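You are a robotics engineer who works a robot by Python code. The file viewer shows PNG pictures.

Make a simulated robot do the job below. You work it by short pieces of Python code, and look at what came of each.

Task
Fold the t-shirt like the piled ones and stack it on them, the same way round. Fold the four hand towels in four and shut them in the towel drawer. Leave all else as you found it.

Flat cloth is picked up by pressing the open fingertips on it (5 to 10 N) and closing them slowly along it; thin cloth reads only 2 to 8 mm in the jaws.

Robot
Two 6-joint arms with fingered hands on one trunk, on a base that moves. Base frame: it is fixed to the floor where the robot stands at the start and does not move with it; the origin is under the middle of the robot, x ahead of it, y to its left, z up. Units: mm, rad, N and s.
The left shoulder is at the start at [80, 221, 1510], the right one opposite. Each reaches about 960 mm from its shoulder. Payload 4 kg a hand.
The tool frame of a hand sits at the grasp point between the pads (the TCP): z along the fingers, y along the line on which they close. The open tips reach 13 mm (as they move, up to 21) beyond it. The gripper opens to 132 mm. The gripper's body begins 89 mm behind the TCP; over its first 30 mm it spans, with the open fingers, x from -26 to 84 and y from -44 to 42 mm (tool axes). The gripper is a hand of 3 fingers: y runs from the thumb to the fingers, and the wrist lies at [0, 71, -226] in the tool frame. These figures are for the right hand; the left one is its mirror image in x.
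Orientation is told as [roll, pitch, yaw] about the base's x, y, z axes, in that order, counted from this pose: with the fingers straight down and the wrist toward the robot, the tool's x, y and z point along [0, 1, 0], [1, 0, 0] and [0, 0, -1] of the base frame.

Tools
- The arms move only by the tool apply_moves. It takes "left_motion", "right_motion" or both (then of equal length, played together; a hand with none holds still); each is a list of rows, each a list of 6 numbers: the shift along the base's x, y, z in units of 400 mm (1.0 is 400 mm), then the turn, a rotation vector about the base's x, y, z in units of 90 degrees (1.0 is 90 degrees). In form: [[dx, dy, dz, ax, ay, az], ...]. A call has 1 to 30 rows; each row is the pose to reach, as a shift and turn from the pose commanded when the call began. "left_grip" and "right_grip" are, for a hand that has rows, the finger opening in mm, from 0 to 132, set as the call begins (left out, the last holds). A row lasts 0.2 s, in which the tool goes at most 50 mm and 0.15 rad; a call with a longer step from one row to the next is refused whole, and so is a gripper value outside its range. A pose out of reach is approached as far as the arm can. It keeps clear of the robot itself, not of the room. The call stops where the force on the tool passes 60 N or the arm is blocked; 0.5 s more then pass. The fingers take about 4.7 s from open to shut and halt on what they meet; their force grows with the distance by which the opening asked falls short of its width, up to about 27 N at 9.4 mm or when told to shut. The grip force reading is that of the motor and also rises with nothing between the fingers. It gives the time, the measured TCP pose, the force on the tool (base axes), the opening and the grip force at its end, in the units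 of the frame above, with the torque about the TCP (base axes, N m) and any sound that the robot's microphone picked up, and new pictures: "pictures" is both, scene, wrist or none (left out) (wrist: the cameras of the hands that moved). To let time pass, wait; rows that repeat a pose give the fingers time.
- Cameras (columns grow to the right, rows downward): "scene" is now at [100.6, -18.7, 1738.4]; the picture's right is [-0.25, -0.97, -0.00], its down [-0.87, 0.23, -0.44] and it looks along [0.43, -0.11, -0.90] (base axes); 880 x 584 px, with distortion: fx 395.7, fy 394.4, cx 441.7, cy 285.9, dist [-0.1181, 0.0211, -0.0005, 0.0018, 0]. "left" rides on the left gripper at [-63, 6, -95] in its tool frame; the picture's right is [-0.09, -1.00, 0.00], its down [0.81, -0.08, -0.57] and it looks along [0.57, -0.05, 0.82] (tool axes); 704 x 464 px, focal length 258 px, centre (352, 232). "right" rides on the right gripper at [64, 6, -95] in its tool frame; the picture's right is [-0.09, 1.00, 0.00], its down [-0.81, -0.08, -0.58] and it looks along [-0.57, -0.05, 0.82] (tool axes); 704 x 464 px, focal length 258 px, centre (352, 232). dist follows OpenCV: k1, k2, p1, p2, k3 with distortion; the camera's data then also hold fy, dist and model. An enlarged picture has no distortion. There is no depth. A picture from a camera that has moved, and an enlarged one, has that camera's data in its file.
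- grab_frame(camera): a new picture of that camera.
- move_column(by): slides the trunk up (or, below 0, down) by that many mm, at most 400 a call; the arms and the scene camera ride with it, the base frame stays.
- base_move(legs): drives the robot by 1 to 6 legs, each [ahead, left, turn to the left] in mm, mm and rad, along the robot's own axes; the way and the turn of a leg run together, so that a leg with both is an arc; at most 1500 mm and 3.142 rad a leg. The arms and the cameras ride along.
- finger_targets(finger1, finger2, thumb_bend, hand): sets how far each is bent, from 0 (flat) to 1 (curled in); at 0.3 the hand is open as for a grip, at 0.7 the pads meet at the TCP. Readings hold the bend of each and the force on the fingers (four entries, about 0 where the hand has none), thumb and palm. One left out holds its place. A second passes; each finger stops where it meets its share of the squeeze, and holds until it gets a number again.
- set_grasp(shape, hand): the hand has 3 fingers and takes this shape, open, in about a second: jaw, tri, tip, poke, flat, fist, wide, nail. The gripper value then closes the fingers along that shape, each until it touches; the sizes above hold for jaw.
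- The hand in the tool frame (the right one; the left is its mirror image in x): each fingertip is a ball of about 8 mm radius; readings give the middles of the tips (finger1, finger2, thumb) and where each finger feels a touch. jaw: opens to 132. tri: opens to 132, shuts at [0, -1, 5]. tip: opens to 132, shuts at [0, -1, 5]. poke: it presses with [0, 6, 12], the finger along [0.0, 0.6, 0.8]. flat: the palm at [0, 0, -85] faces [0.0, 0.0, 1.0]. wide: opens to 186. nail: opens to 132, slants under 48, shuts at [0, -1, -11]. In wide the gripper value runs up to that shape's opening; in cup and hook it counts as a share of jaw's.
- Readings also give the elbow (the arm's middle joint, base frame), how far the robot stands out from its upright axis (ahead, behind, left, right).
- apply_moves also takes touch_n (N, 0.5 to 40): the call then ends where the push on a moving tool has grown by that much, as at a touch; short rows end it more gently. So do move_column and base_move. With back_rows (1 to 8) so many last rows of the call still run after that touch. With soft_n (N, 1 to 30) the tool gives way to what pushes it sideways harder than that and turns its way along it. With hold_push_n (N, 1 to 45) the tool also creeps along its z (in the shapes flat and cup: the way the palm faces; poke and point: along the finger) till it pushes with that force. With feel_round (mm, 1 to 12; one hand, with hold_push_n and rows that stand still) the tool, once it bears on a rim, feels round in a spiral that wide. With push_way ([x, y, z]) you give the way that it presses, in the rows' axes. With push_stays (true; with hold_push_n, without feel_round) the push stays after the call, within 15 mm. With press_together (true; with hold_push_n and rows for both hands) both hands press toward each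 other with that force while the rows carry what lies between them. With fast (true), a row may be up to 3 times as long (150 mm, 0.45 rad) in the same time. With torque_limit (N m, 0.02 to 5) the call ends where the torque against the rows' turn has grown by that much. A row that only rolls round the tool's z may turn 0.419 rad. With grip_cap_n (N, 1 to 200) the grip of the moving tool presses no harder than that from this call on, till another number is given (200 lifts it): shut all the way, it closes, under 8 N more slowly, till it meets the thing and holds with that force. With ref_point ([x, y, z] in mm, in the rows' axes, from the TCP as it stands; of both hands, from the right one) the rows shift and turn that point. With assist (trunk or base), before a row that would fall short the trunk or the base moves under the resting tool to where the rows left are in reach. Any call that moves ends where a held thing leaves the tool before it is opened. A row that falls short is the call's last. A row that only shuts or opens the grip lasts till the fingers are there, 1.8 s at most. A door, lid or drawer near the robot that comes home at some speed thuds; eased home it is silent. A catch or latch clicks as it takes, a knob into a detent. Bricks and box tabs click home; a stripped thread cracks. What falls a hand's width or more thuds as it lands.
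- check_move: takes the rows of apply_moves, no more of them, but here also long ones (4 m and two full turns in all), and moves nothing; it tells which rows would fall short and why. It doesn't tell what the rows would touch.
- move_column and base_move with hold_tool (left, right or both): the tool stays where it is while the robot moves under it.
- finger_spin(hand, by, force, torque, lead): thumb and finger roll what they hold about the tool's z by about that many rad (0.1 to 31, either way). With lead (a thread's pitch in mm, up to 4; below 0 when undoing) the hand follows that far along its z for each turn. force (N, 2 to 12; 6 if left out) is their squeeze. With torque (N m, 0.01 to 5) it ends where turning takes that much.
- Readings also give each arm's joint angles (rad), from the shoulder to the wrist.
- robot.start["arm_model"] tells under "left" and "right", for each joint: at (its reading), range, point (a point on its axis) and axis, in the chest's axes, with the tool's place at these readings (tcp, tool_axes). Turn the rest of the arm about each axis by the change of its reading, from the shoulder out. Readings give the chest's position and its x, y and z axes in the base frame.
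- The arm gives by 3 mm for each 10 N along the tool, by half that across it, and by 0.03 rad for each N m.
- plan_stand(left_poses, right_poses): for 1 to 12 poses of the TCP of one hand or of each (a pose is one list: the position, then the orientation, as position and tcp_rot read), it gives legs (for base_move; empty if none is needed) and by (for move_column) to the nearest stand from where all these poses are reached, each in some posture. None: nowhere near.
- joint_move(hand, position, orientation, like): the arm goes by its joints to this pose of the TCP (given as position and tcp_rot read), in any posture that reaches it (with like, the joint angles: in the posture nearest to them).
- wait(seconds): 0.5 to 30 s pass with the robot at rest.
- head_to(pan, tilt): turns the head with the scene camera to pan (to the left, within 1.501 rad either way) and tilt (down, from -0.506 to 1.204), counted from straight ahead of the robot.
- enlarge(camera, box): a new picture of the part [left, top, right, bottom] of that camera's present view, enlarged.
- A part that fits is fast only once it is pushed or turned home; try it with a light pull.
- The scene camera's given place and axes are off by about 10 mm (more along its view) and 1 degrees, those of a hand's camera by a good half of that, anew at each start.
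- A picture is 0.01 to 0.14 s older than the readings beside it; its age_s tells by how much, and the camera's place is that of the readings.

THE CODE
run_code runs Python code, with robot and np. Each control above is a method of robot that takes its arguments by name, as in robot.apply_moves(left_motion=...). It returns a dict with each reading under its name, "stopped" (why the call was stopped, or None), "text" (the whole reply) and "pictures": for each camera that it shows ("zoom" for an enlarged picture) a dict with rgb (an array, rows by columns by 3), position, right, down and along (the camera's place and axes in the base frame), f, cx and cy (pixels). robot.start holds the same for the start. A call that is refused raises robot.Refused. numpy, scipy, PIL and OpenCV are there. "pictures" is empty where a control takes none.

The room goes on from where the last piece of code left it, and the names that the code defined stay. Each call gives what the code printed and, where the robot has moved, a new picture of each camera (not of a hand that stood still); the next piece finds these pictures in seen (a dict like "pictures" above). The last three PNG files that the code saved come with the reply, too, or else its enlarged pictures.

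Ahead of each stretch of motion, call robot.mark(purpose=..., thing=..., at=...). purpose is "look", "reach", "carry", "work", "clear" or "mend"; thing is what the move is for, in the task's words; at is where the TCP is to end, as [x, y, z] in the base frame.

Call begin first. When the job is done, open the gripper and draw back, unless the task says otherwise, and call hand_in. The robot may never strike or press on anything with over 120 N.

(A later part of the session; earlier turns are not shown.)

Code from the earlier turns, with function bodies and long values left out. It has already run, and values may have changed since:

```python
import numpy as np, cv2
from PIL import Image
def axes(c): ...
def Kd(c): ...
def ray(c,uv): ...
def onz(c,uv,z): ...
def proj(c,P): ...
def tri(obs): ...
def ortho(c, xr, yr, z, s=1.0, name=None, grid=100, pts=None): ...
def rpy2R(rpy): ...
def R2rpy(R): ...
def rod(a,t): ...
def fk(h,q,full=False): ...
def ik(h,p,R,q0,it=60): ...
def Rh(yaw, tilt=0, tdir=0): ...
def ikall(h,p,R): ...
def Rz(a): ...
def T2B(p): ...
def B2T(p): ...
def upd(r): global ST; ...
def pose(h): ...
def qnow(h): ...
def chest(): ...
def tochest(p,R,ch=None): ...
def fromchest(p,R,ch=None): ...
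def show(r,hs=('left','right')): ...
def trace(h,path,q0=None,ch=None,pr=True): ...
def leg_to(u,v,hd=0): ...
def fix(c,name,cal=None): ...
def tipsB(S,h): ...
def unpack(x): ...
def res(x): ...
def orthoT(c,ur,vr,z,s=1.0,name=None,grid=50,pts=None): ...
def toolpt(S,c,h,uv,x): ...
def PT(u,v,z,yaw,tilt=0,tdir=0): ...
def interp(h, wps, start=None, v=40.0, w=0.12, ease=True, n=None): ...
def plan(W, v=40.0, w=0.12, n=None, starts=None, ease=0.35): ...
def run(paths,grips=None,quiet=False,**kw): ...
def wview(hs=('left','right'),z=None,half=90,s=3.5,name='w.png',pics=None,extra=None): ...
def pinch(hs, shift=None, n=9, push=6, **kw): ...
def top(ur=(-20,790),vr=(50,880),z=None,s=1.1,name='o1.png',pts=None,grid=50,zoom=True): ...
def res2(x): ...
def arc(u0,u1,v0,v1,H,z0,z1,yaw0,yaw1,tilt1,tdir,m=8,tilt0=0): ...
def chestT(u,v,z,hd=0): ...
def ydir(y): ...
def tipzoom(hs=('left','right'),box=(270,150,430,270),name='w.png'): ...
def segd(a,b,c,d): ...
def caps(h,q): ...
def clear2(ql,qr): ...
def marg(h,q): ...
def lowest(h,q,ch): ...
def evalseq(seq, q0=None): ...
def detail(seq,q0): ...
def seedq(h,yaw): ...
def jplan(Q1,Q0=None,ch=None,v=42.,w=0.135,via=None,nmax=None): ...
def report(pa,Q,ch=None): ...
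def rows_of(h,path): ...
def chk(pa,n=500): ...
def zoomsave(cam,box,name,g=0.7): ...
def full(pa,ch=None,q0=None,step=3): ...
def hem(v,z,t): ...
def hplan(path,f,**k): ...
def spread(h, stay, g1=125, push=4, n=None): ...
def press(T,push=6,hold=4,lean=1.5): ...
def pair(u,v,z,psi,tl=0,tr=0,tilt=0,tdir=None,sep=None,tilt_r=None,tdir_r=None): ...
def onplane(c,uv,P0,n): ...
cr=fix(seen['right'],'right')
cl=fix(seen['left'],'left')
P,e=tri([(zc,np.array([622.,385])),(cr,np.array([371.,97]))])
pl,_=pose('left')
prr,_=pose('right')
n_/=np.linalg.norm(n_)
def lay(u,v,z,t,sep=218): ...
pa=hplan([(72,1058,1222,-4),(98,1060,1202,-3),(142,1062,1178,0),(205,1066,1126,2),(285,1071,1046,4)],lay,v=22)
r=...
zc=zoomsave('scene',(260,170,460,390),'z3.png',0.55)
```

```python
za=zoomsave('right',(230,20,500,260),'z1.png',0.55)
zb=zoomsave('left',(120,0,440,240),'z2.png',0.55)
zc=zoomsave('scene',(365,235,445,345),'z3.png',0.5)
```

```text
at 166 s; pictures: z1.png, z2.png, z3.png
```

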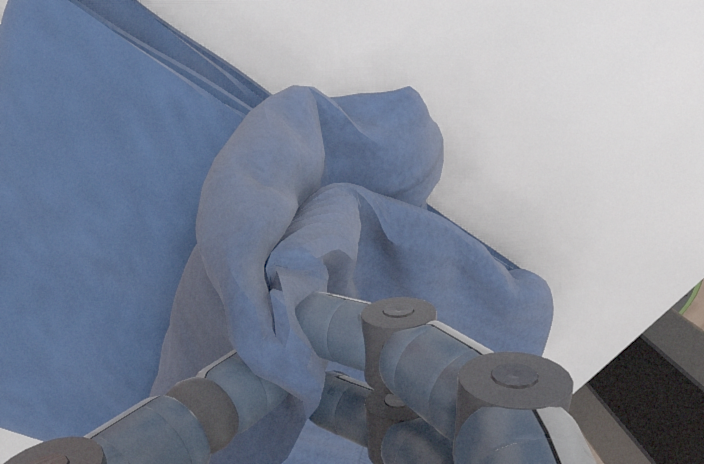

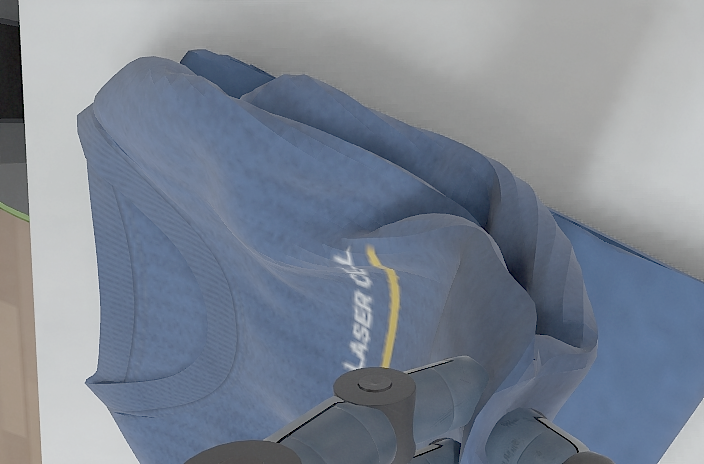

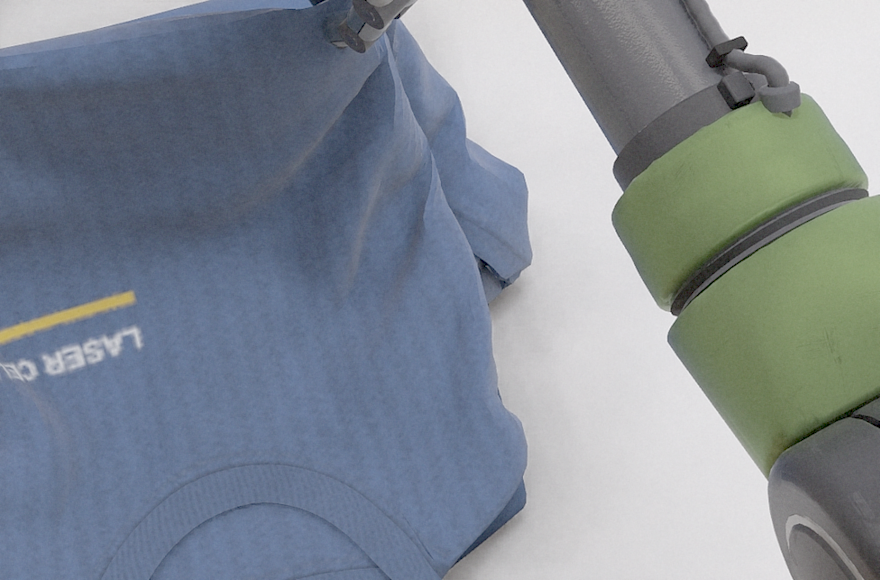

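```python
r=upd(robot.base_move(legs=[leg_to(-150,975,0)],hold_tool='both'));show(r)
r=upd(robot.move_column(by=-105,hold_tool='both'));show(r)
pa=hplan([(350,1076,985,16),(400,1080,925,27),(420,1082,896,32)],lay,v=22)
full(pa)
if chk(pa): r=run(pa)
c=top(ur=(0,520),vr=(820,1320),s=1.7,z=872)
```

```text
t 170.5 stopped: None
left T [ 282.7 1184.4 1045.8] rot [  -1.4   -3.6 -170.3] F [-0.2, -0.5, 0.0] gap 5.0 gf 27.4 ff [0.1, 0.1, 0.0, 0.0, 0.1, 0.1] q [-0.12 -0.2   2.07 -0.3  -1.31 -2.69]
right T [ 291.6  965.1 1045.3] rot [  -2.4   -3.  -151.3] F [0.3, 0.0, -0.8] gap 3.7 gf 26.9 ff [0.0, 0.1, 0.0, 0.0, 0.1, 0.1] q [-0.48 -0.05  1.92  0.16 -1.24  2.96]
robot T [-146.  971.] hd 0.4 chest z 1585.7
t 172.9 stopped: None
left T [ 282.3 1184.  1046.2] rot [  -1.4   -3.6 -170.3] F [-0.6, -0.3, 0.0] gap 5.0 gf 26.9 ff [0.0, 0.0, 0.0, 0.0, 0.0, 0.0] q [-0.12 -0.09  2.3  -0.29 -1.63 -2.78]
right T [ 291.4  965.  1045.8] rot [  -2.5   -3.  -151.3] F [0.1, 0.2, -0.3] gap 3.7 gf 27.0 ff [0.1, 0.1, 0.1, 0.0, 0.1, 0.0] q [-0.48  0.05  2.14  0.15 -1.56  3.01]
robot T [-146.  971.] hd 0.4 chest z 1480.5
left worst err 0.0 min margin 0.19 max dq 0.14 end q [-0.06  0.48  1.07 -0.23 -1.46 -2.79]
right worst err 0.0 min margin 0.01 max dq 0.17 end q [-0.3   0.65  0.77  0.41 -1.29  2.8 ]
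clear [116. 115. 114. 114.] trunk 22.0
t 175.7 stopped: None
left T [ 415.4 1191.4  896.3] rot [ -12.1  -29.7 -167.4] F [-1.0, -0.4, 1.0] gap 5.0 gf 27.0 ff [0.0, 0.0, 0.1, 0.1, 0.0, 0.0] q [-0.06  0.47  1.1  -0.23 -1.47 -2.8 ]
right T [423.4 973.1 896.3] rot [ -21.5  -24.5 -146.8] F [1.0, -0.8, 0.9] gap 3.9 gf 27.1 ff [0.0, 0.1, 0.1, 0.0, 0.1, 0.0] q [-0.3   0.64  0.8   0.4  -1.31  2.8 ]
robot T [-146.  971.] hd 0.4 chest z 1480.5
at 176 s; pictures: scene, right, left, o1.png
```

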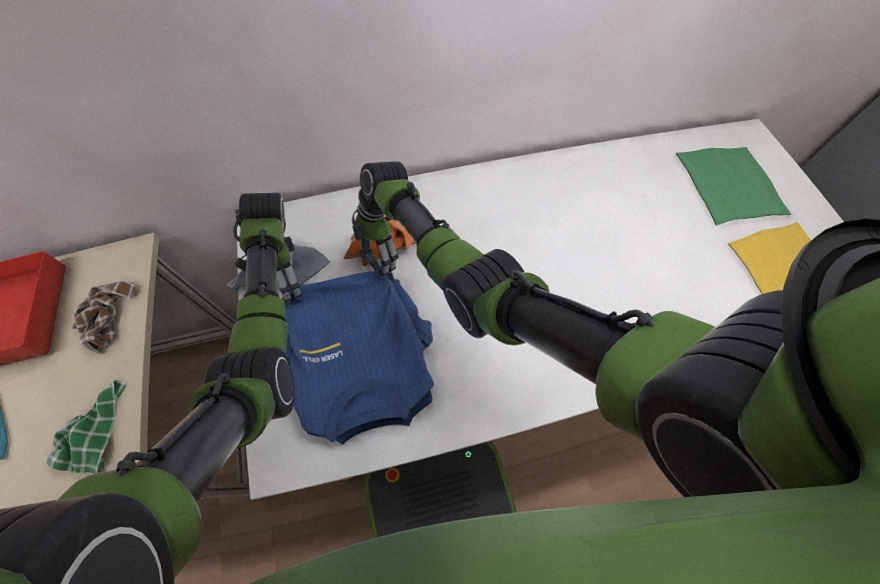

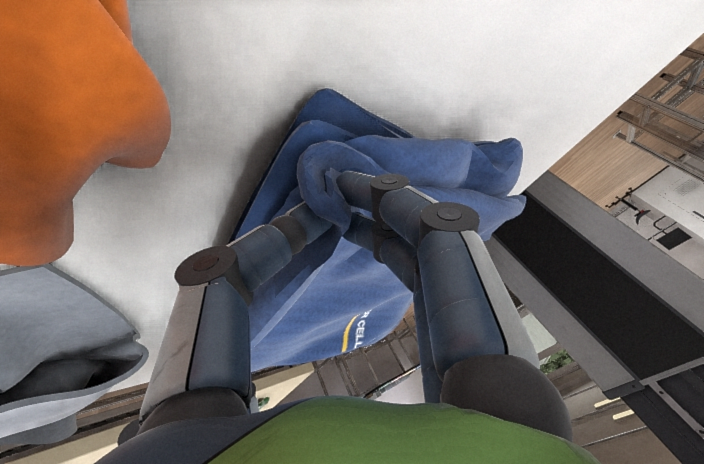

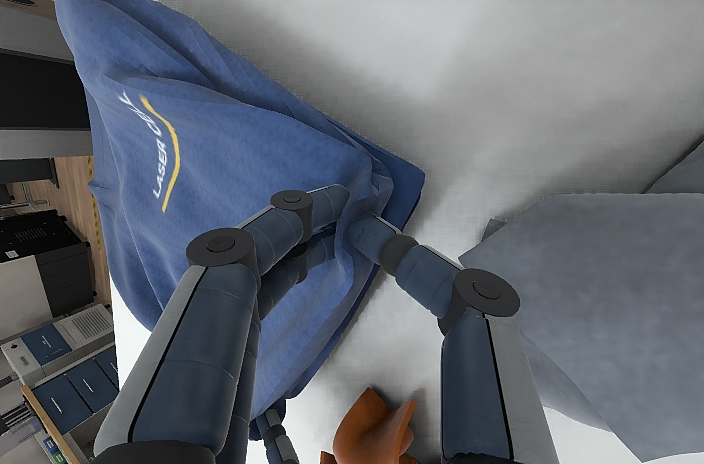

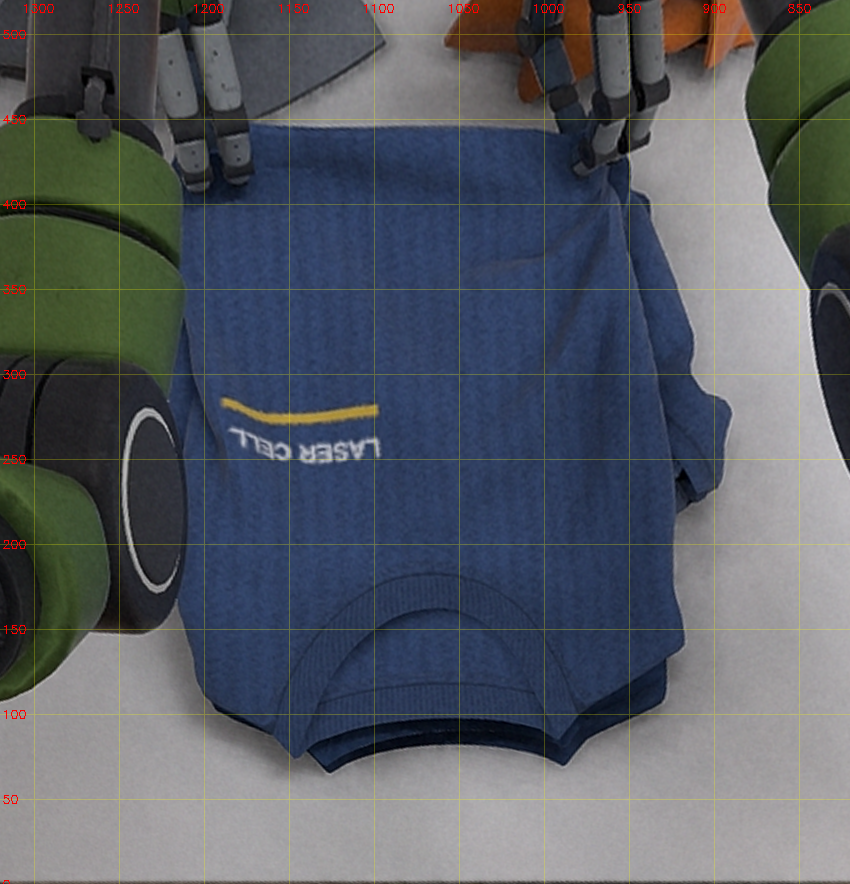

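```python
cs=zoomsave('scene',(270,260,450,450),'z3.png',0.55)
zb=zoomsave('left',(50,0,440,260),'z2.png',0.55)
za=zoomsave('right',(280,80,550,260),'z1.png',0.55)
```

```text
at 176 s; pictures: z3.png, z2.png, z1.png
```

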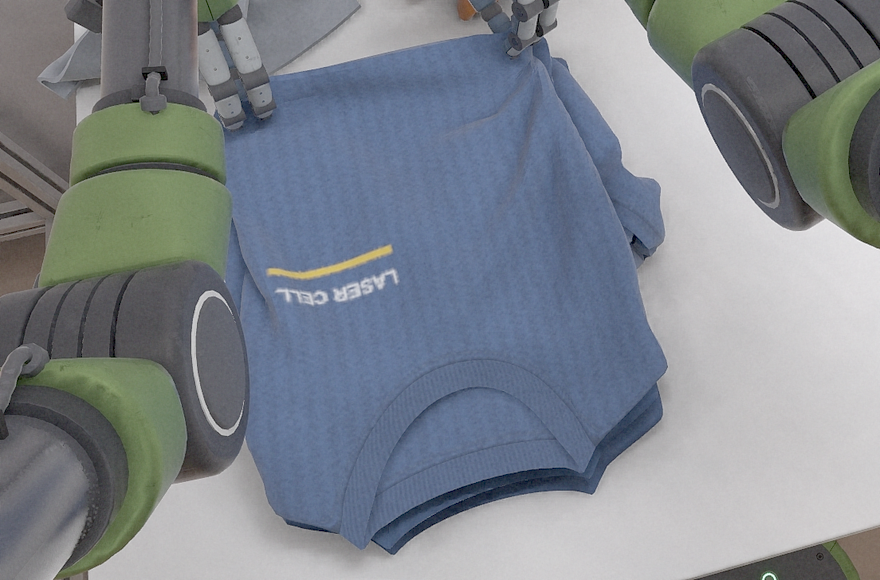

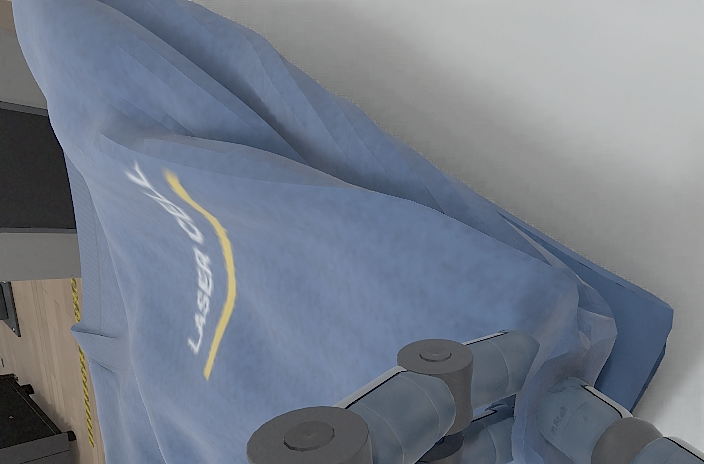

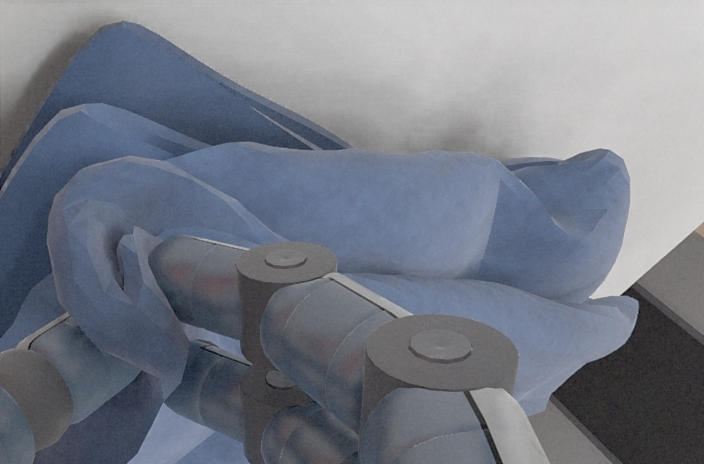

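```python
for nm,a_,c_,b_ in[('logo r',(391,248),zb,(207,378)),('logo l',(268,272),zb,(168,174)),('collar tip',(584,472),zb,(72,330)),('shoulder r',(667,367),za,(638,305)),('bulge',(664,235),za,(612,152))]:
    P,e=tri([(cs,np.array(a_,float)),(c_,np.array(b_,float))]);print(nm,B2T(P).round(),np.round(e,1))
```

```text
logo r [ 273. 1095.  888.] [0.1 0.1]
logo l [ 271. 1181.  903.] [0.9 2.3]
collar tip [ 86. 992. 862.] [0.9 0.9]
shoulder r [142. 920. 866.] [2.8 4.8]
bulge [246. 892. 848.] [3.2 8.7]
at 176 s; pictures: none, as the robot has not moved
```

```python
robot.mark(purpose='clear',thing='folded t-shirt',at=T2B([400,860,990]).tolist())
pa=hplan([(422,1082,890,32)],lay,n=2);pa={h:p+[p[-1]]*3 for h,p in pa.items()}
r=run(pa,{'left':26,'right':26})
W=[lay(445,1082,905,30),{'left':PT(420,1260,990,-140,5,180),'right':PT(400,830,990,-110,5,180)}]
W.insert(1,lay(452,1082,950,20))
pa=plan({h:[w[h] for w in W] for h in('left','right')},v=30);full(pa)
if chk(pa): r=run(pa)
c=top(ur=(0,520),vr=(820,1320),s=1.7,z=872)
```

```text
t 177.4 stopped: None
left T [ 419.5 1190.6  889.5] rot [ -12.1  -29.7 -167.4] F [-1.6, -0.1, 0.9] gap 23.3 gf 2.0 ff [0.0, 0.0, 0.0, 0.1, 0.0, 0.1] q [-0.06  0.48  1.06 -0.23 -1.44 -2.79]
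right T [426.3 973.2 888.8] rot [ -21.1  -24.3 -147.4] F [1.0, -1.3, 0.2] gap 22.9 gf 2.7 ff [0.0, 0.0, 0.0, 0.0, 0.1, 0.0] q [-0.3   0.65  0.77  0.4  -1.28  2.8 ]
robot T [-146.  971.] hd 0.4 chest z 1480.5
left worst err 0.0 min margin 0.21 max dq 0.18 end q [ 0.04  0.23  1.73 -0.41 -1.47 -2.57]
right worst err 0.2 min margin 0.18 max dq 0.23 end q [-0.02  0.25  1.7   0.65 -1.7   2.14]
clear [114. 116. 186. 297.] trunk 103.0
t 180.0 stopped: None
left T [ 420.  1260.1  989.8] rot [  -3.1   -4.2 -151. ] F [-0.3, -0.1, 0.0] gap 25.4 gf 0.1 ff [0.0, 0.0, 0.1, 0.1, 0.0, 0.0] q [ 0.04  0.23  1.74 -0.4  -1.47 -2.58]
right T [399.8 830.2 990.5] rot [  -4.7   -1.6 -120.4] F [0.6, -0.3, -0.4] gap 27.5 gf 0.1 ff [0.0, 0.0, 0.0, 0.0, 0.1, 0.0] q [-0.02  0.24  1.71  0.65 -1.71  2.14]
robot T [-146.  971.] hd 0.4 chest z 1480.5
at 180 s; pictures: scene, right, left, o1.png
```

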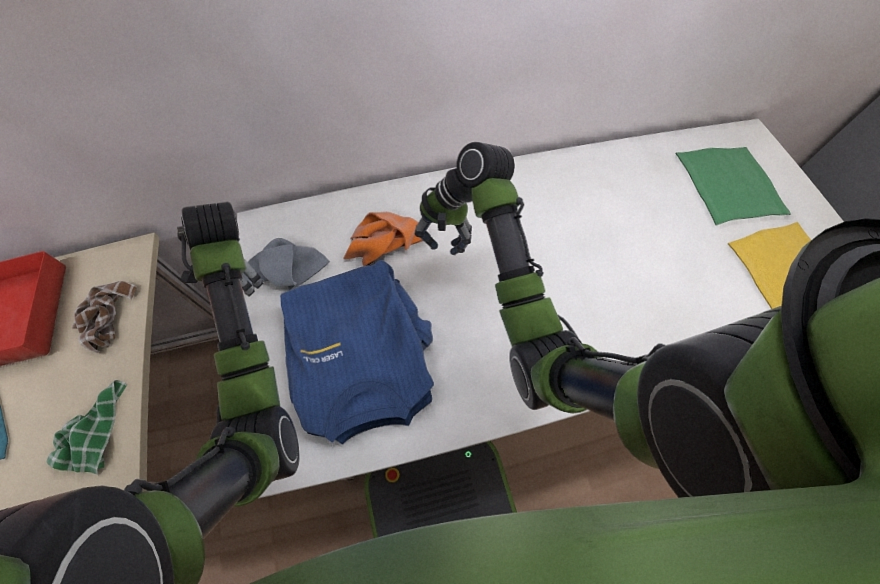

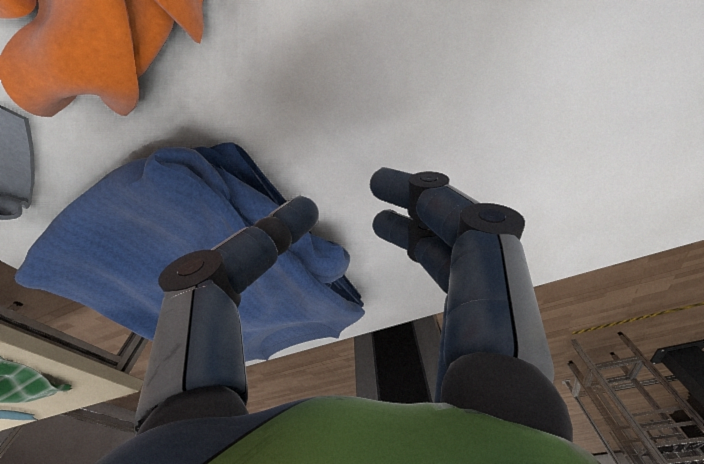

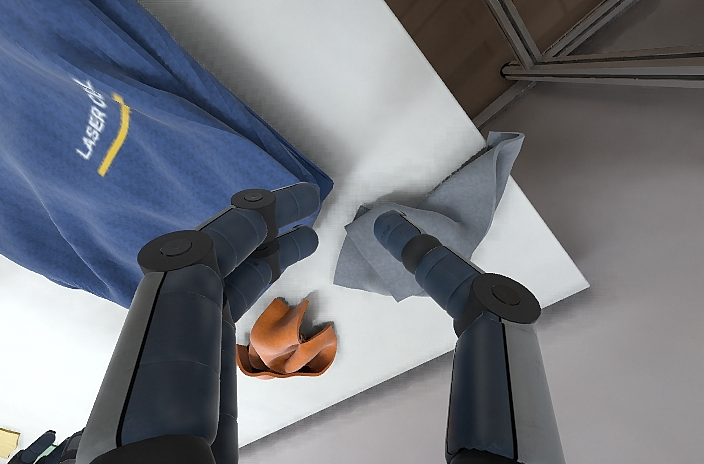

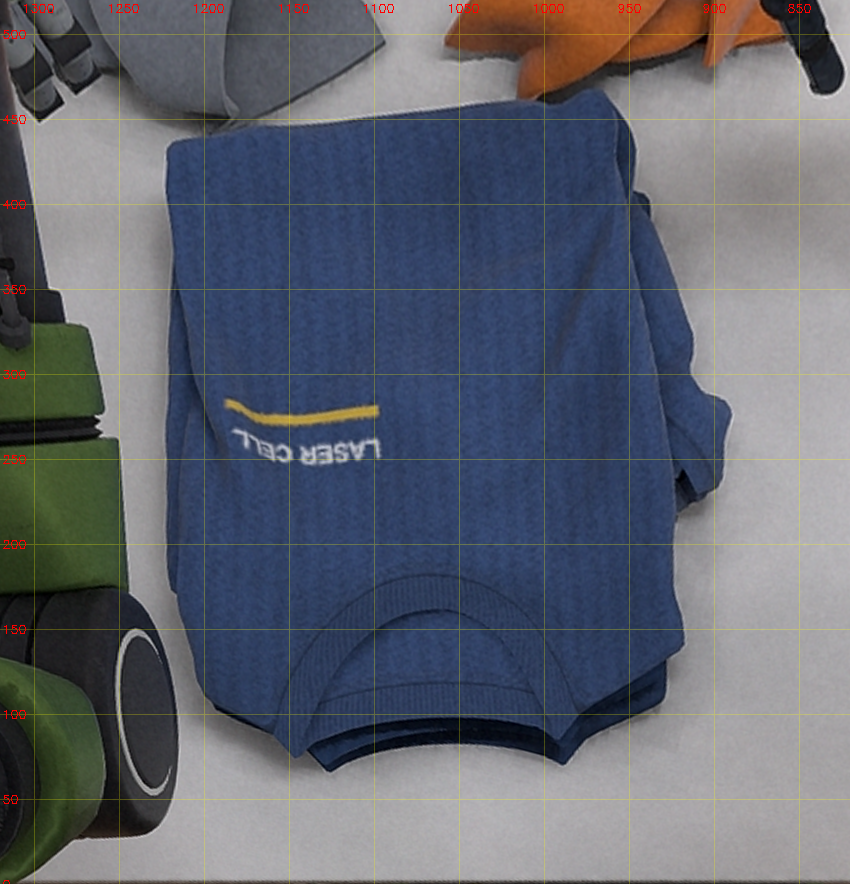

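```python
robot.mark(purpose='mend',thing='t-shirt hem corner',at=T2B([245,850,885]).tolist())
pa=plan({'right':[PT(300,815,930,-140,15,90),PT(235,835,890,-160,25,90)]},v=32);full(pa)
if chk(pa): r=run(pa,{'right':70})
za=zoomsave('right',(180,150,530,400),'z1.png',0.55)
```

```text
right worst err 0.0 min margin 0.34 max dq 0.09 end q [ 0.15 -0.39  1.97  0.79 -1.03  2.57]
t 182.7 stopped: None
right T [234.9 834.5 890.2] rot [ -23.9    8.1 -172.4] F [0.5, -0.8, -0.1] gap 68.6 gf 0.1 ff [0.1, 0.1, 0.0, 0.0, 0.0, 0.0] q [ 0.16 -0.39  1.97  0.79 -1.03  2.58]
robot T [-146.  971.] hd 0.4 chest z 1480.5
at 183 s; pictures: scene, right, z1.png
```

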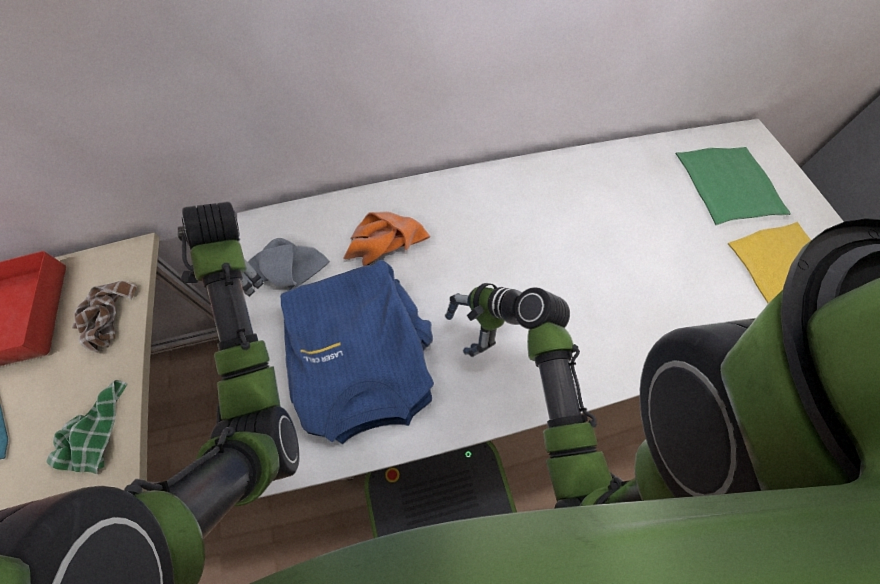

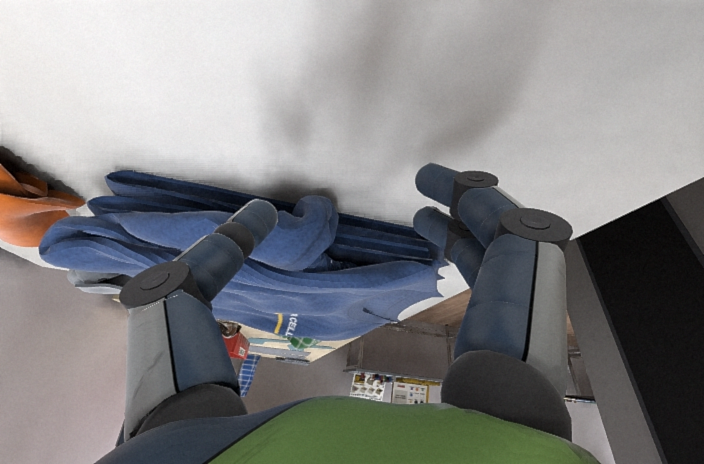

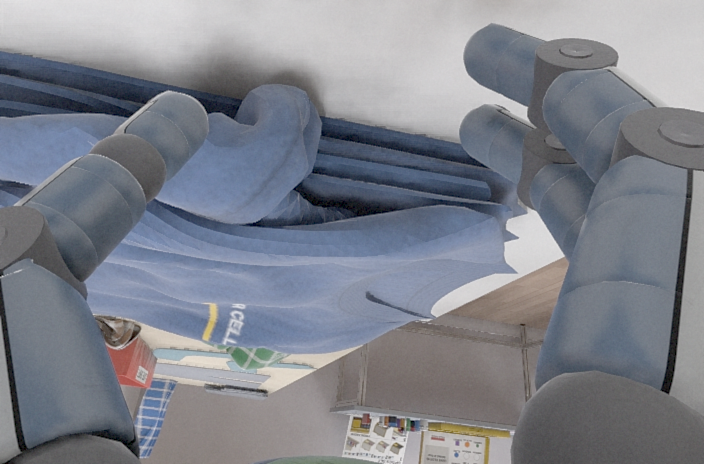

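```python
za=zoomsave('right',(255,180,400,290),'z1.png',0.5)
im=Image.open('z1.png').rotate(180);im.save('z1.png')
cs=zoomsave('scene',(400,300,460,380),'z3.png',0.5)
```

```text
at 183 s; pictures: z1.png, z3.png
```

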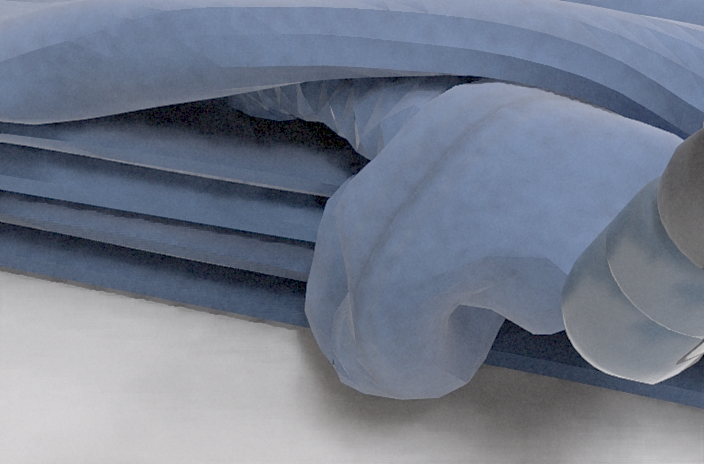

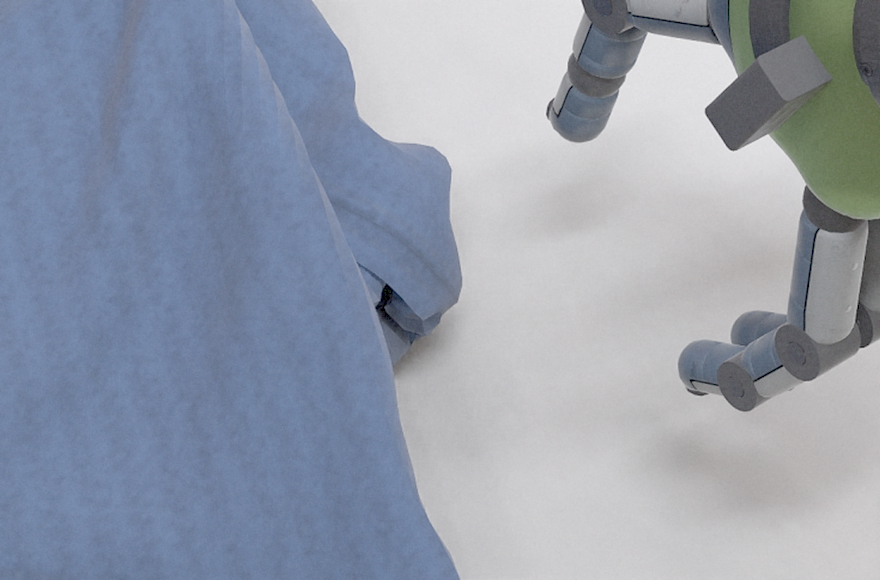

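```python
robot.mark(purpose='mend',thing='t-shirt hem corner',at=T2B([252,903,852]).tolist())
pa=plan({'left':[PT(405,1120,950,-130),PT(395,1040,905,-125)],'right':[PT(246,862,872,-168,38,90),PT(252,902,853,-170,42,90)]},v=26);full(pa)
if chk(pa):
    r=run(pa,{'left':70,'right':70})
    r=press({'left':(395,1040,888,-125)},push=3,hold=7,lean=0)
za=zoomsave('right',(220,130,480,310),'z1.png',0.5);Image.open('z1.png').rotate(180).save('z1.png')
```

```text
left worst err 0.0 min margin 0.44 max dq 0.09 end q [-0.47  0.25  1.44 -0.69 -1.57 -1.76]
right worst err 0.2 min margin 0.32 max dq 0.04 end q [ 0.05 -0.32  1.7   1.03 -0.81  2.68]
clear [333. 302. 233. 156.] trunk -47.0
t 186.3 stopped: None
left T [ 395.6 1040.4  904.9] rot [  -0.2    0.1 -135.8] F [0.2, 0.6, 0.1] gap 69.8 gf 0.0 ff [0.1, 0.1, 0.0, 0.0, 0.0, 0.0] q [-0.47  0.25  1.45 -0.69 -1.57 -1.77]
right T [252.1 902.4 852.2] rot [-41.4   6.8 176.5] F [0.7, -1.0, 0.9] gap 68.6 gf 0.0 ff [0.0, 0.1, 0.0, 0.2, 0.0, 0.1] q [ 0.04 -0.32  1.71  1.03 -0.8   2.68]
robot T [-146.  971.] hd 0.4 chest z 1480.5
t 188.4 stopped: None
left T [ 395.  1039.7  882.9] rot [   0.2    0.1 -135.3] F [0.0, 0.6, 2.3] gap 69.8 gf 0.1 ff [0.0, 0.0, 0.0, 0.1, 0.0, 0.1] q [-0.47  0.24  1.39 -0.69 -1.52 -1.71]
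robot T [-146.  971.] hd 0.4 chest z 1480.5
at 188 s; pictures: scene, right, left, z1.png
```

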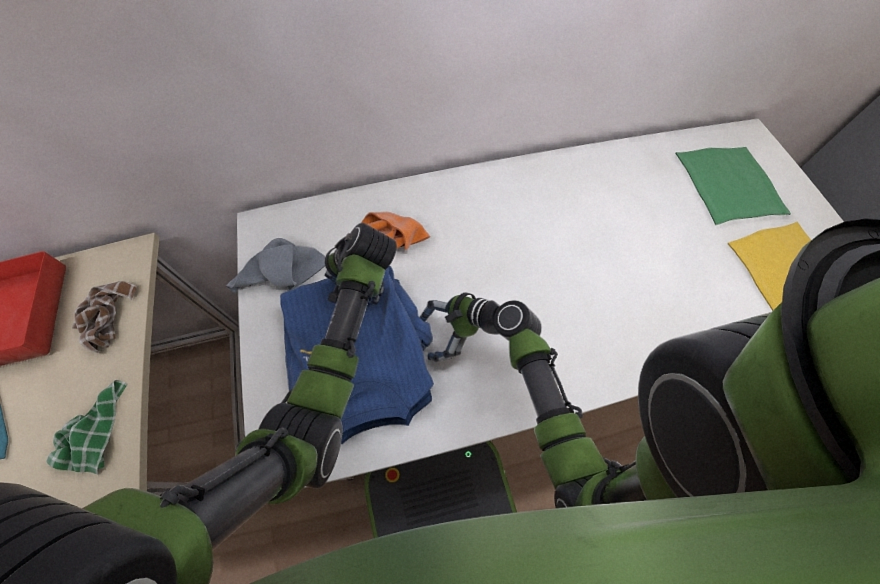

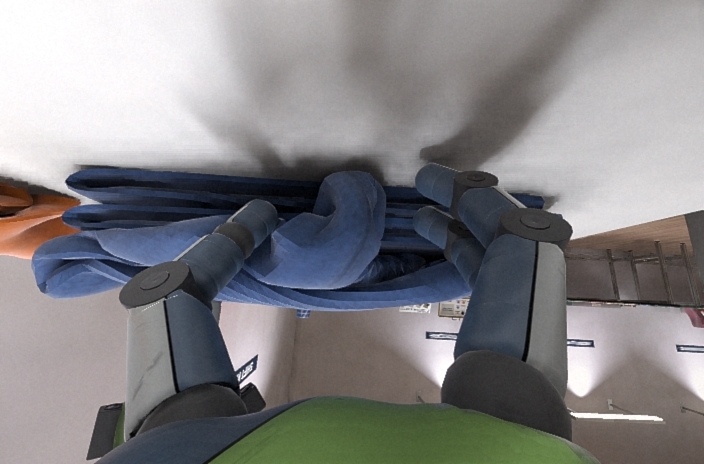

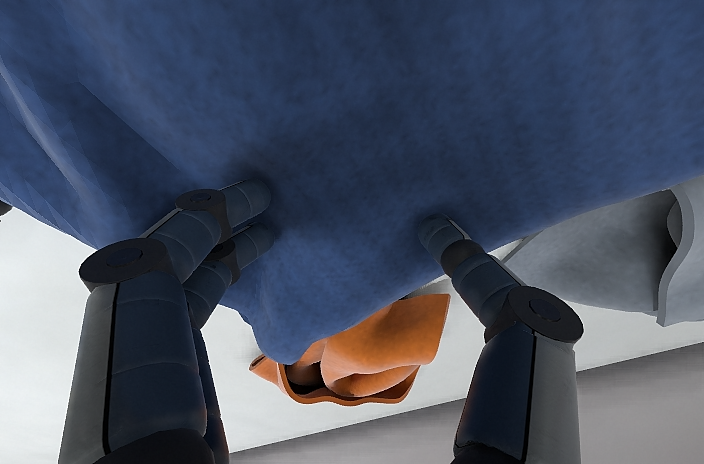

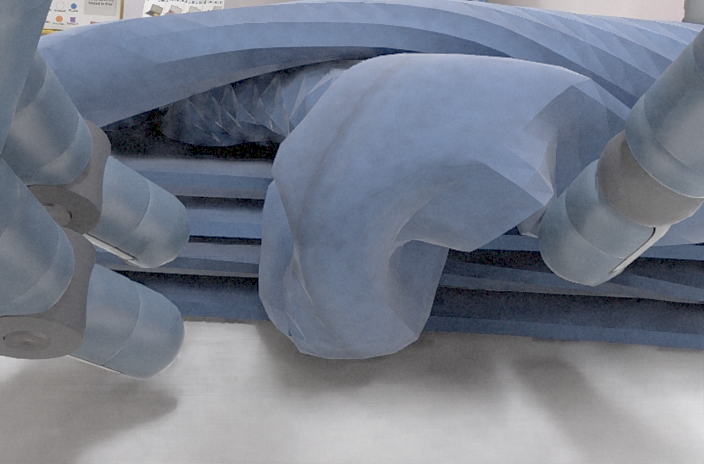

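```python
r=run({'right':[PT(250,903,853,-170,42,90)]*13},{'right':0},grip_cap_n=9)
pa=plan({'right':[PT(225,902,866,-170,44,90),PT(178,908,872,-168,46,90)]},v=12);full(pa)
if chk(pa): r=run(pa)
za=zoomsave('right',(120,130,560,340),'z1.png',0.5);Image.open('z1.png').rotate(180).save('z1.png')
cs=zoomsave('scene',(360,260,490,430),'z3.png',0.5)
```

```text
t 191.6 stopped: None
right T [250.  902.9 853.2] rot [-41.4   6.8 177. ] F [0.6, -0.9, 0.5] gap 0.0 gf 4.9 ff [0.0, 0.0, 0.1, 0.0, 0.0, 0.1] q [ 0.04 -0.33  1.71  1.03 -0.81  2.68]
robot T [-146.  971.] hd 0.4 chest z 1480.5
right worst err 0.2 min margin 0.32 max dq 0.03 end q [ 0.1  -0.5   1.84  1.17 -0.86  2.55]
t 193.9 stopped: None
right T [179.4 908.3 872.9] rot [-45.7   8.6 177.5] F [3.8, -0.4, -0.1] gap 0.0 gf 8.3 ff [0.0, 0.0, 0.0, 0.1, 0.0, 0.1] q [ 0.1  -0.51  1.84  1.18 -0.86  2.55]
robot T [-146.  971.] hd 0.4 chest z 1480.5
at 194 s; pictures: scene, right, left, z1.png, z3.png
```

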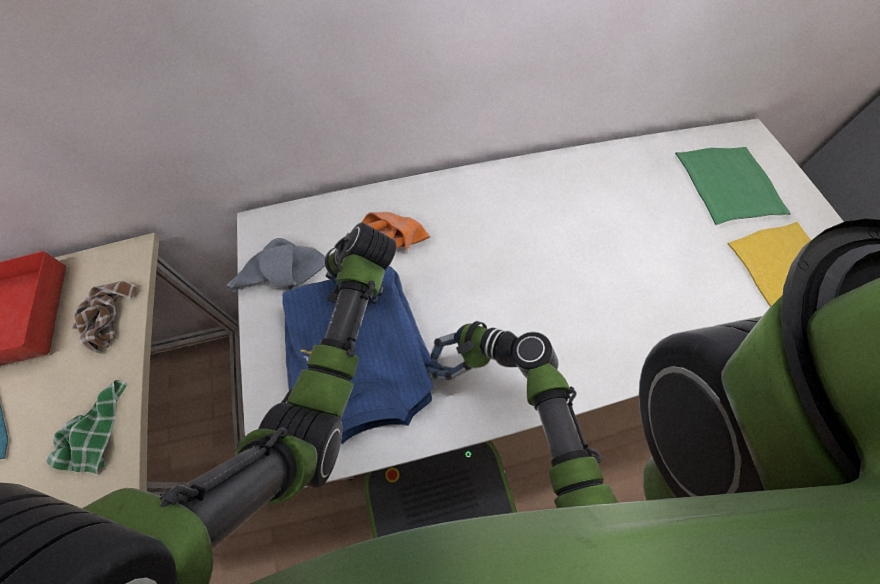

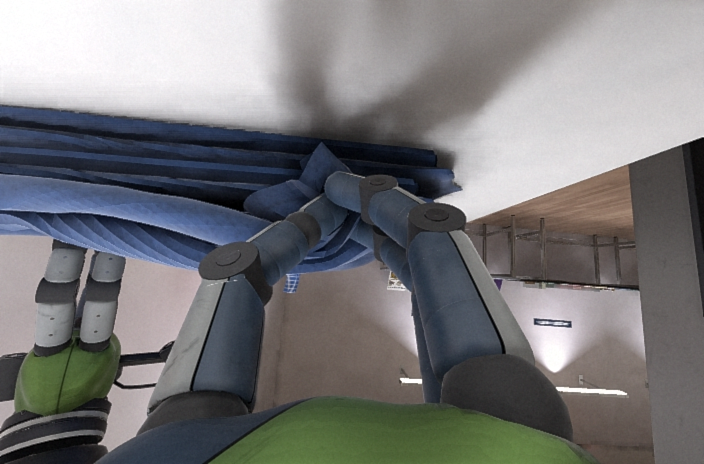

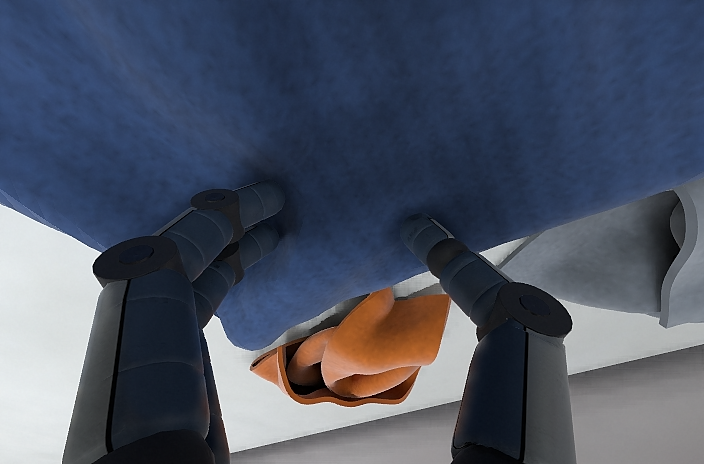

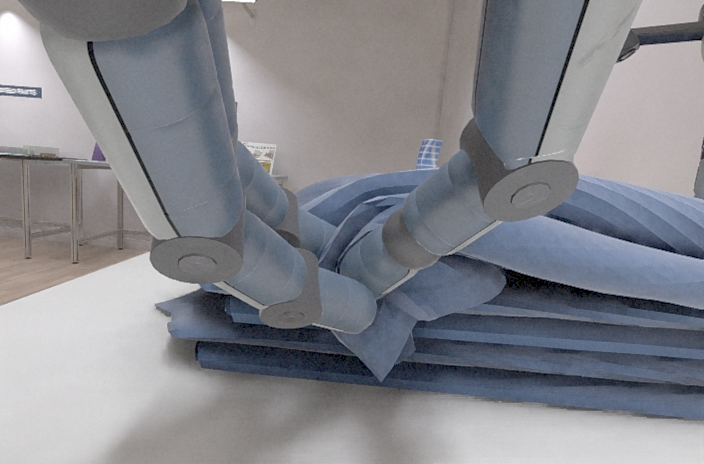

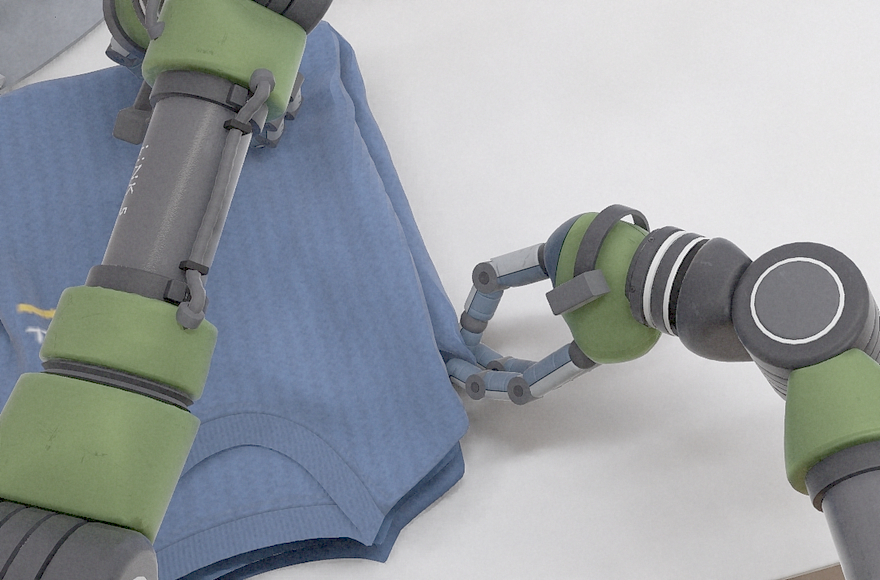

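```python
pa=plan({'right':[PT(184,914,878,-168,48,90),PT(186,929,879,-168,50,90)]},v=8)
r=run(pa)
robot.mark(purpose='clear',thing='folded t-shirt',at=T2B([230,800,930]).tolist())
r=run({'right':[pose('right')]*4},{'right':24},grip_cap_n=200,quiet=True)
pa=plan({'right':[PT(186,890,890,-168,48,90),PT(230,800,930,-160,25,90)],'left':[PT(395,1040,925,-125),PT(470,1250,1000,-135,8,0)]},v=30);full(pa)
if chk(pa): r=run(pa)
c=top(ur=(0,520),vr=(820,1320),s=1.7,z=872)
za=zoomsave('right',(120,150,560,400),'z1.png',0.5);Image.open('z1.png').rotate(180).save('z1.png')
```

```text
t 197.8 stopped: None
right T [185.  928.3 878.5] rot [-49.3   9.2 177.2] F [0.8, -2.5, 0.9] gap 0.0 gf 8.6 ff [0.0, 0.0, 0.0, 0.1, 0.1, 0.0] q [ 0.03 -0.49  1.82  1.24 -0.82  2.56]
robot T [-146.  971.] hd 0.4 chest z 1480.5
right worst err 0.0 min margin 0.44 max dq 0.09 end q [ 0.3  -0.38  2.08  0.8  -1.22  2.56]
left worst err 0.0 min margin 0.39 max dq 0.07 end q [ 0.01  0.24  1.7  -0.48 -1.3  -2.36]
clear [174. 210. 267. 321.] trunk -77.0
right hand would fall short: row 4, 5, 6, 7, 8, 9, 10, 11, 12 (row 4: the arm would meet the robot's body; short by 16.0 mm and 0.052 rad; another posture of the arm reaches the last pose; with assist the robot looks for a place from which the rows are in reach)
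left fingertips at the last pose, as now bent (base frame): [[1254.0, 1131.0, 990.0], [1264.0, 1109.0, 992.0], [1320.0, 1162.0, 1000.0]]
right fingertips at the last pose, as now bent (base frame): [[958.0, 733.0, 918.0], [953.0, 754.0,
at 200 s; pictures: scene, right, o1.png, z1.png
```

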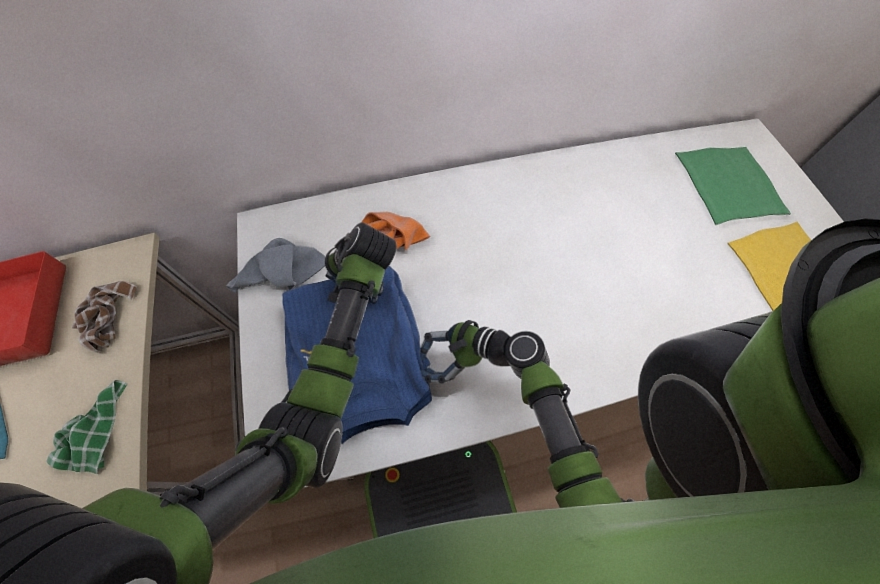

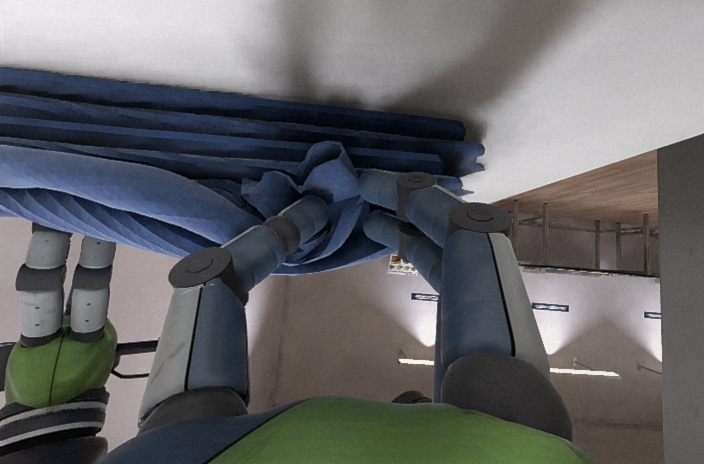

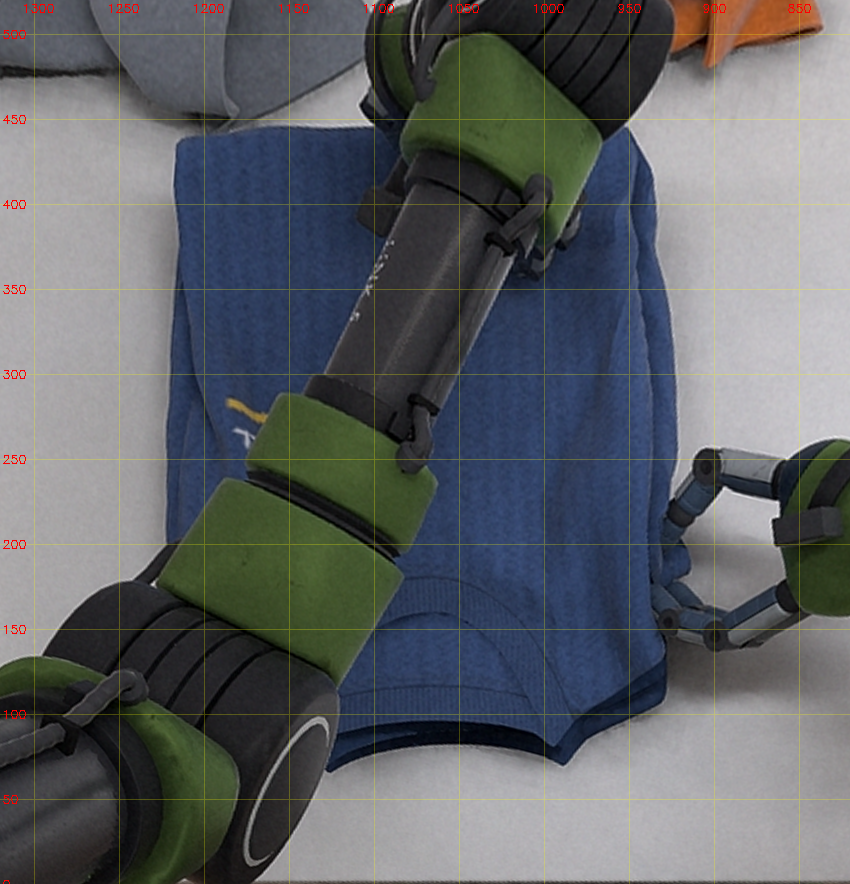

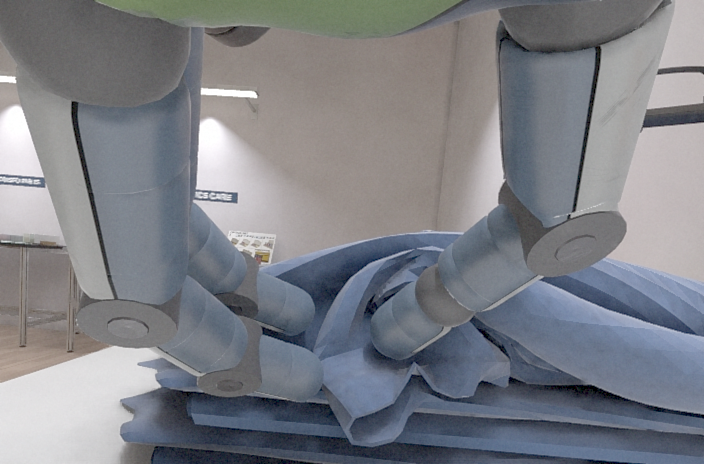

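```python
pa=plan({'right':[PT(192,893,892,-168,46,90),PT(300,850,950,-150,20,80),PT(450,790,1000,-125,5,40)],'left':[PT(395,1040,925,-125),PT(420,1150,985,-130,5,0),PT(500,1290,1010,-135,8,0)]},v=34);full(pa)
if chk(pa): r=run(pa,{'left':50,'right':50})
c=top(ur=(0,520),vr=(820,1320),s=1.7,z=872)
cs=zoomsave('scene',(220,190,440,305),'z3.png',0.8)
```

```text
right worst err 0.0 min margin 0.38 max dq 0.09 end q [ 0.08  0.25  1.7   0.64 -1.48  2.2 ]
left worst err 0.0 min margin 0.38 max dq 0.07 end q [ 0.09  0.33  1.61 -0.43 -1.26 -2.43]
clear [172. 193. 217. 277. 338.] trunk -57.0
t 202.9 stopped: None
right T [ 449.9  790.7 1000. ] rot [   1.3    4.8 -135.8] F [-0.1, -0.1, -0.3] gap 49.1 gf 0.1 ff [0.0, 0.1, 0.0, 0.0, 0.0, 0.0] q [ 0.08  0.24  1.72  0.64 -1.49  2.21]
left T [ 500.5 1291.1 1009.9] rot [   5.8    5.6 -145.5] F [0.3, 0.2, 0.0] gap 49.3 gf 0.0 ff [0.0, 0.0, 0.1, 0.1, 0.1, 0.0] q [ 0.09  0.32  1.63 -0.43 -1.26 -2.44]
robot T [-146.  971.] hd 0.4 chest z 1480.5
at 203 s; pictures: scene, right, left, o1.png, z3.png
```

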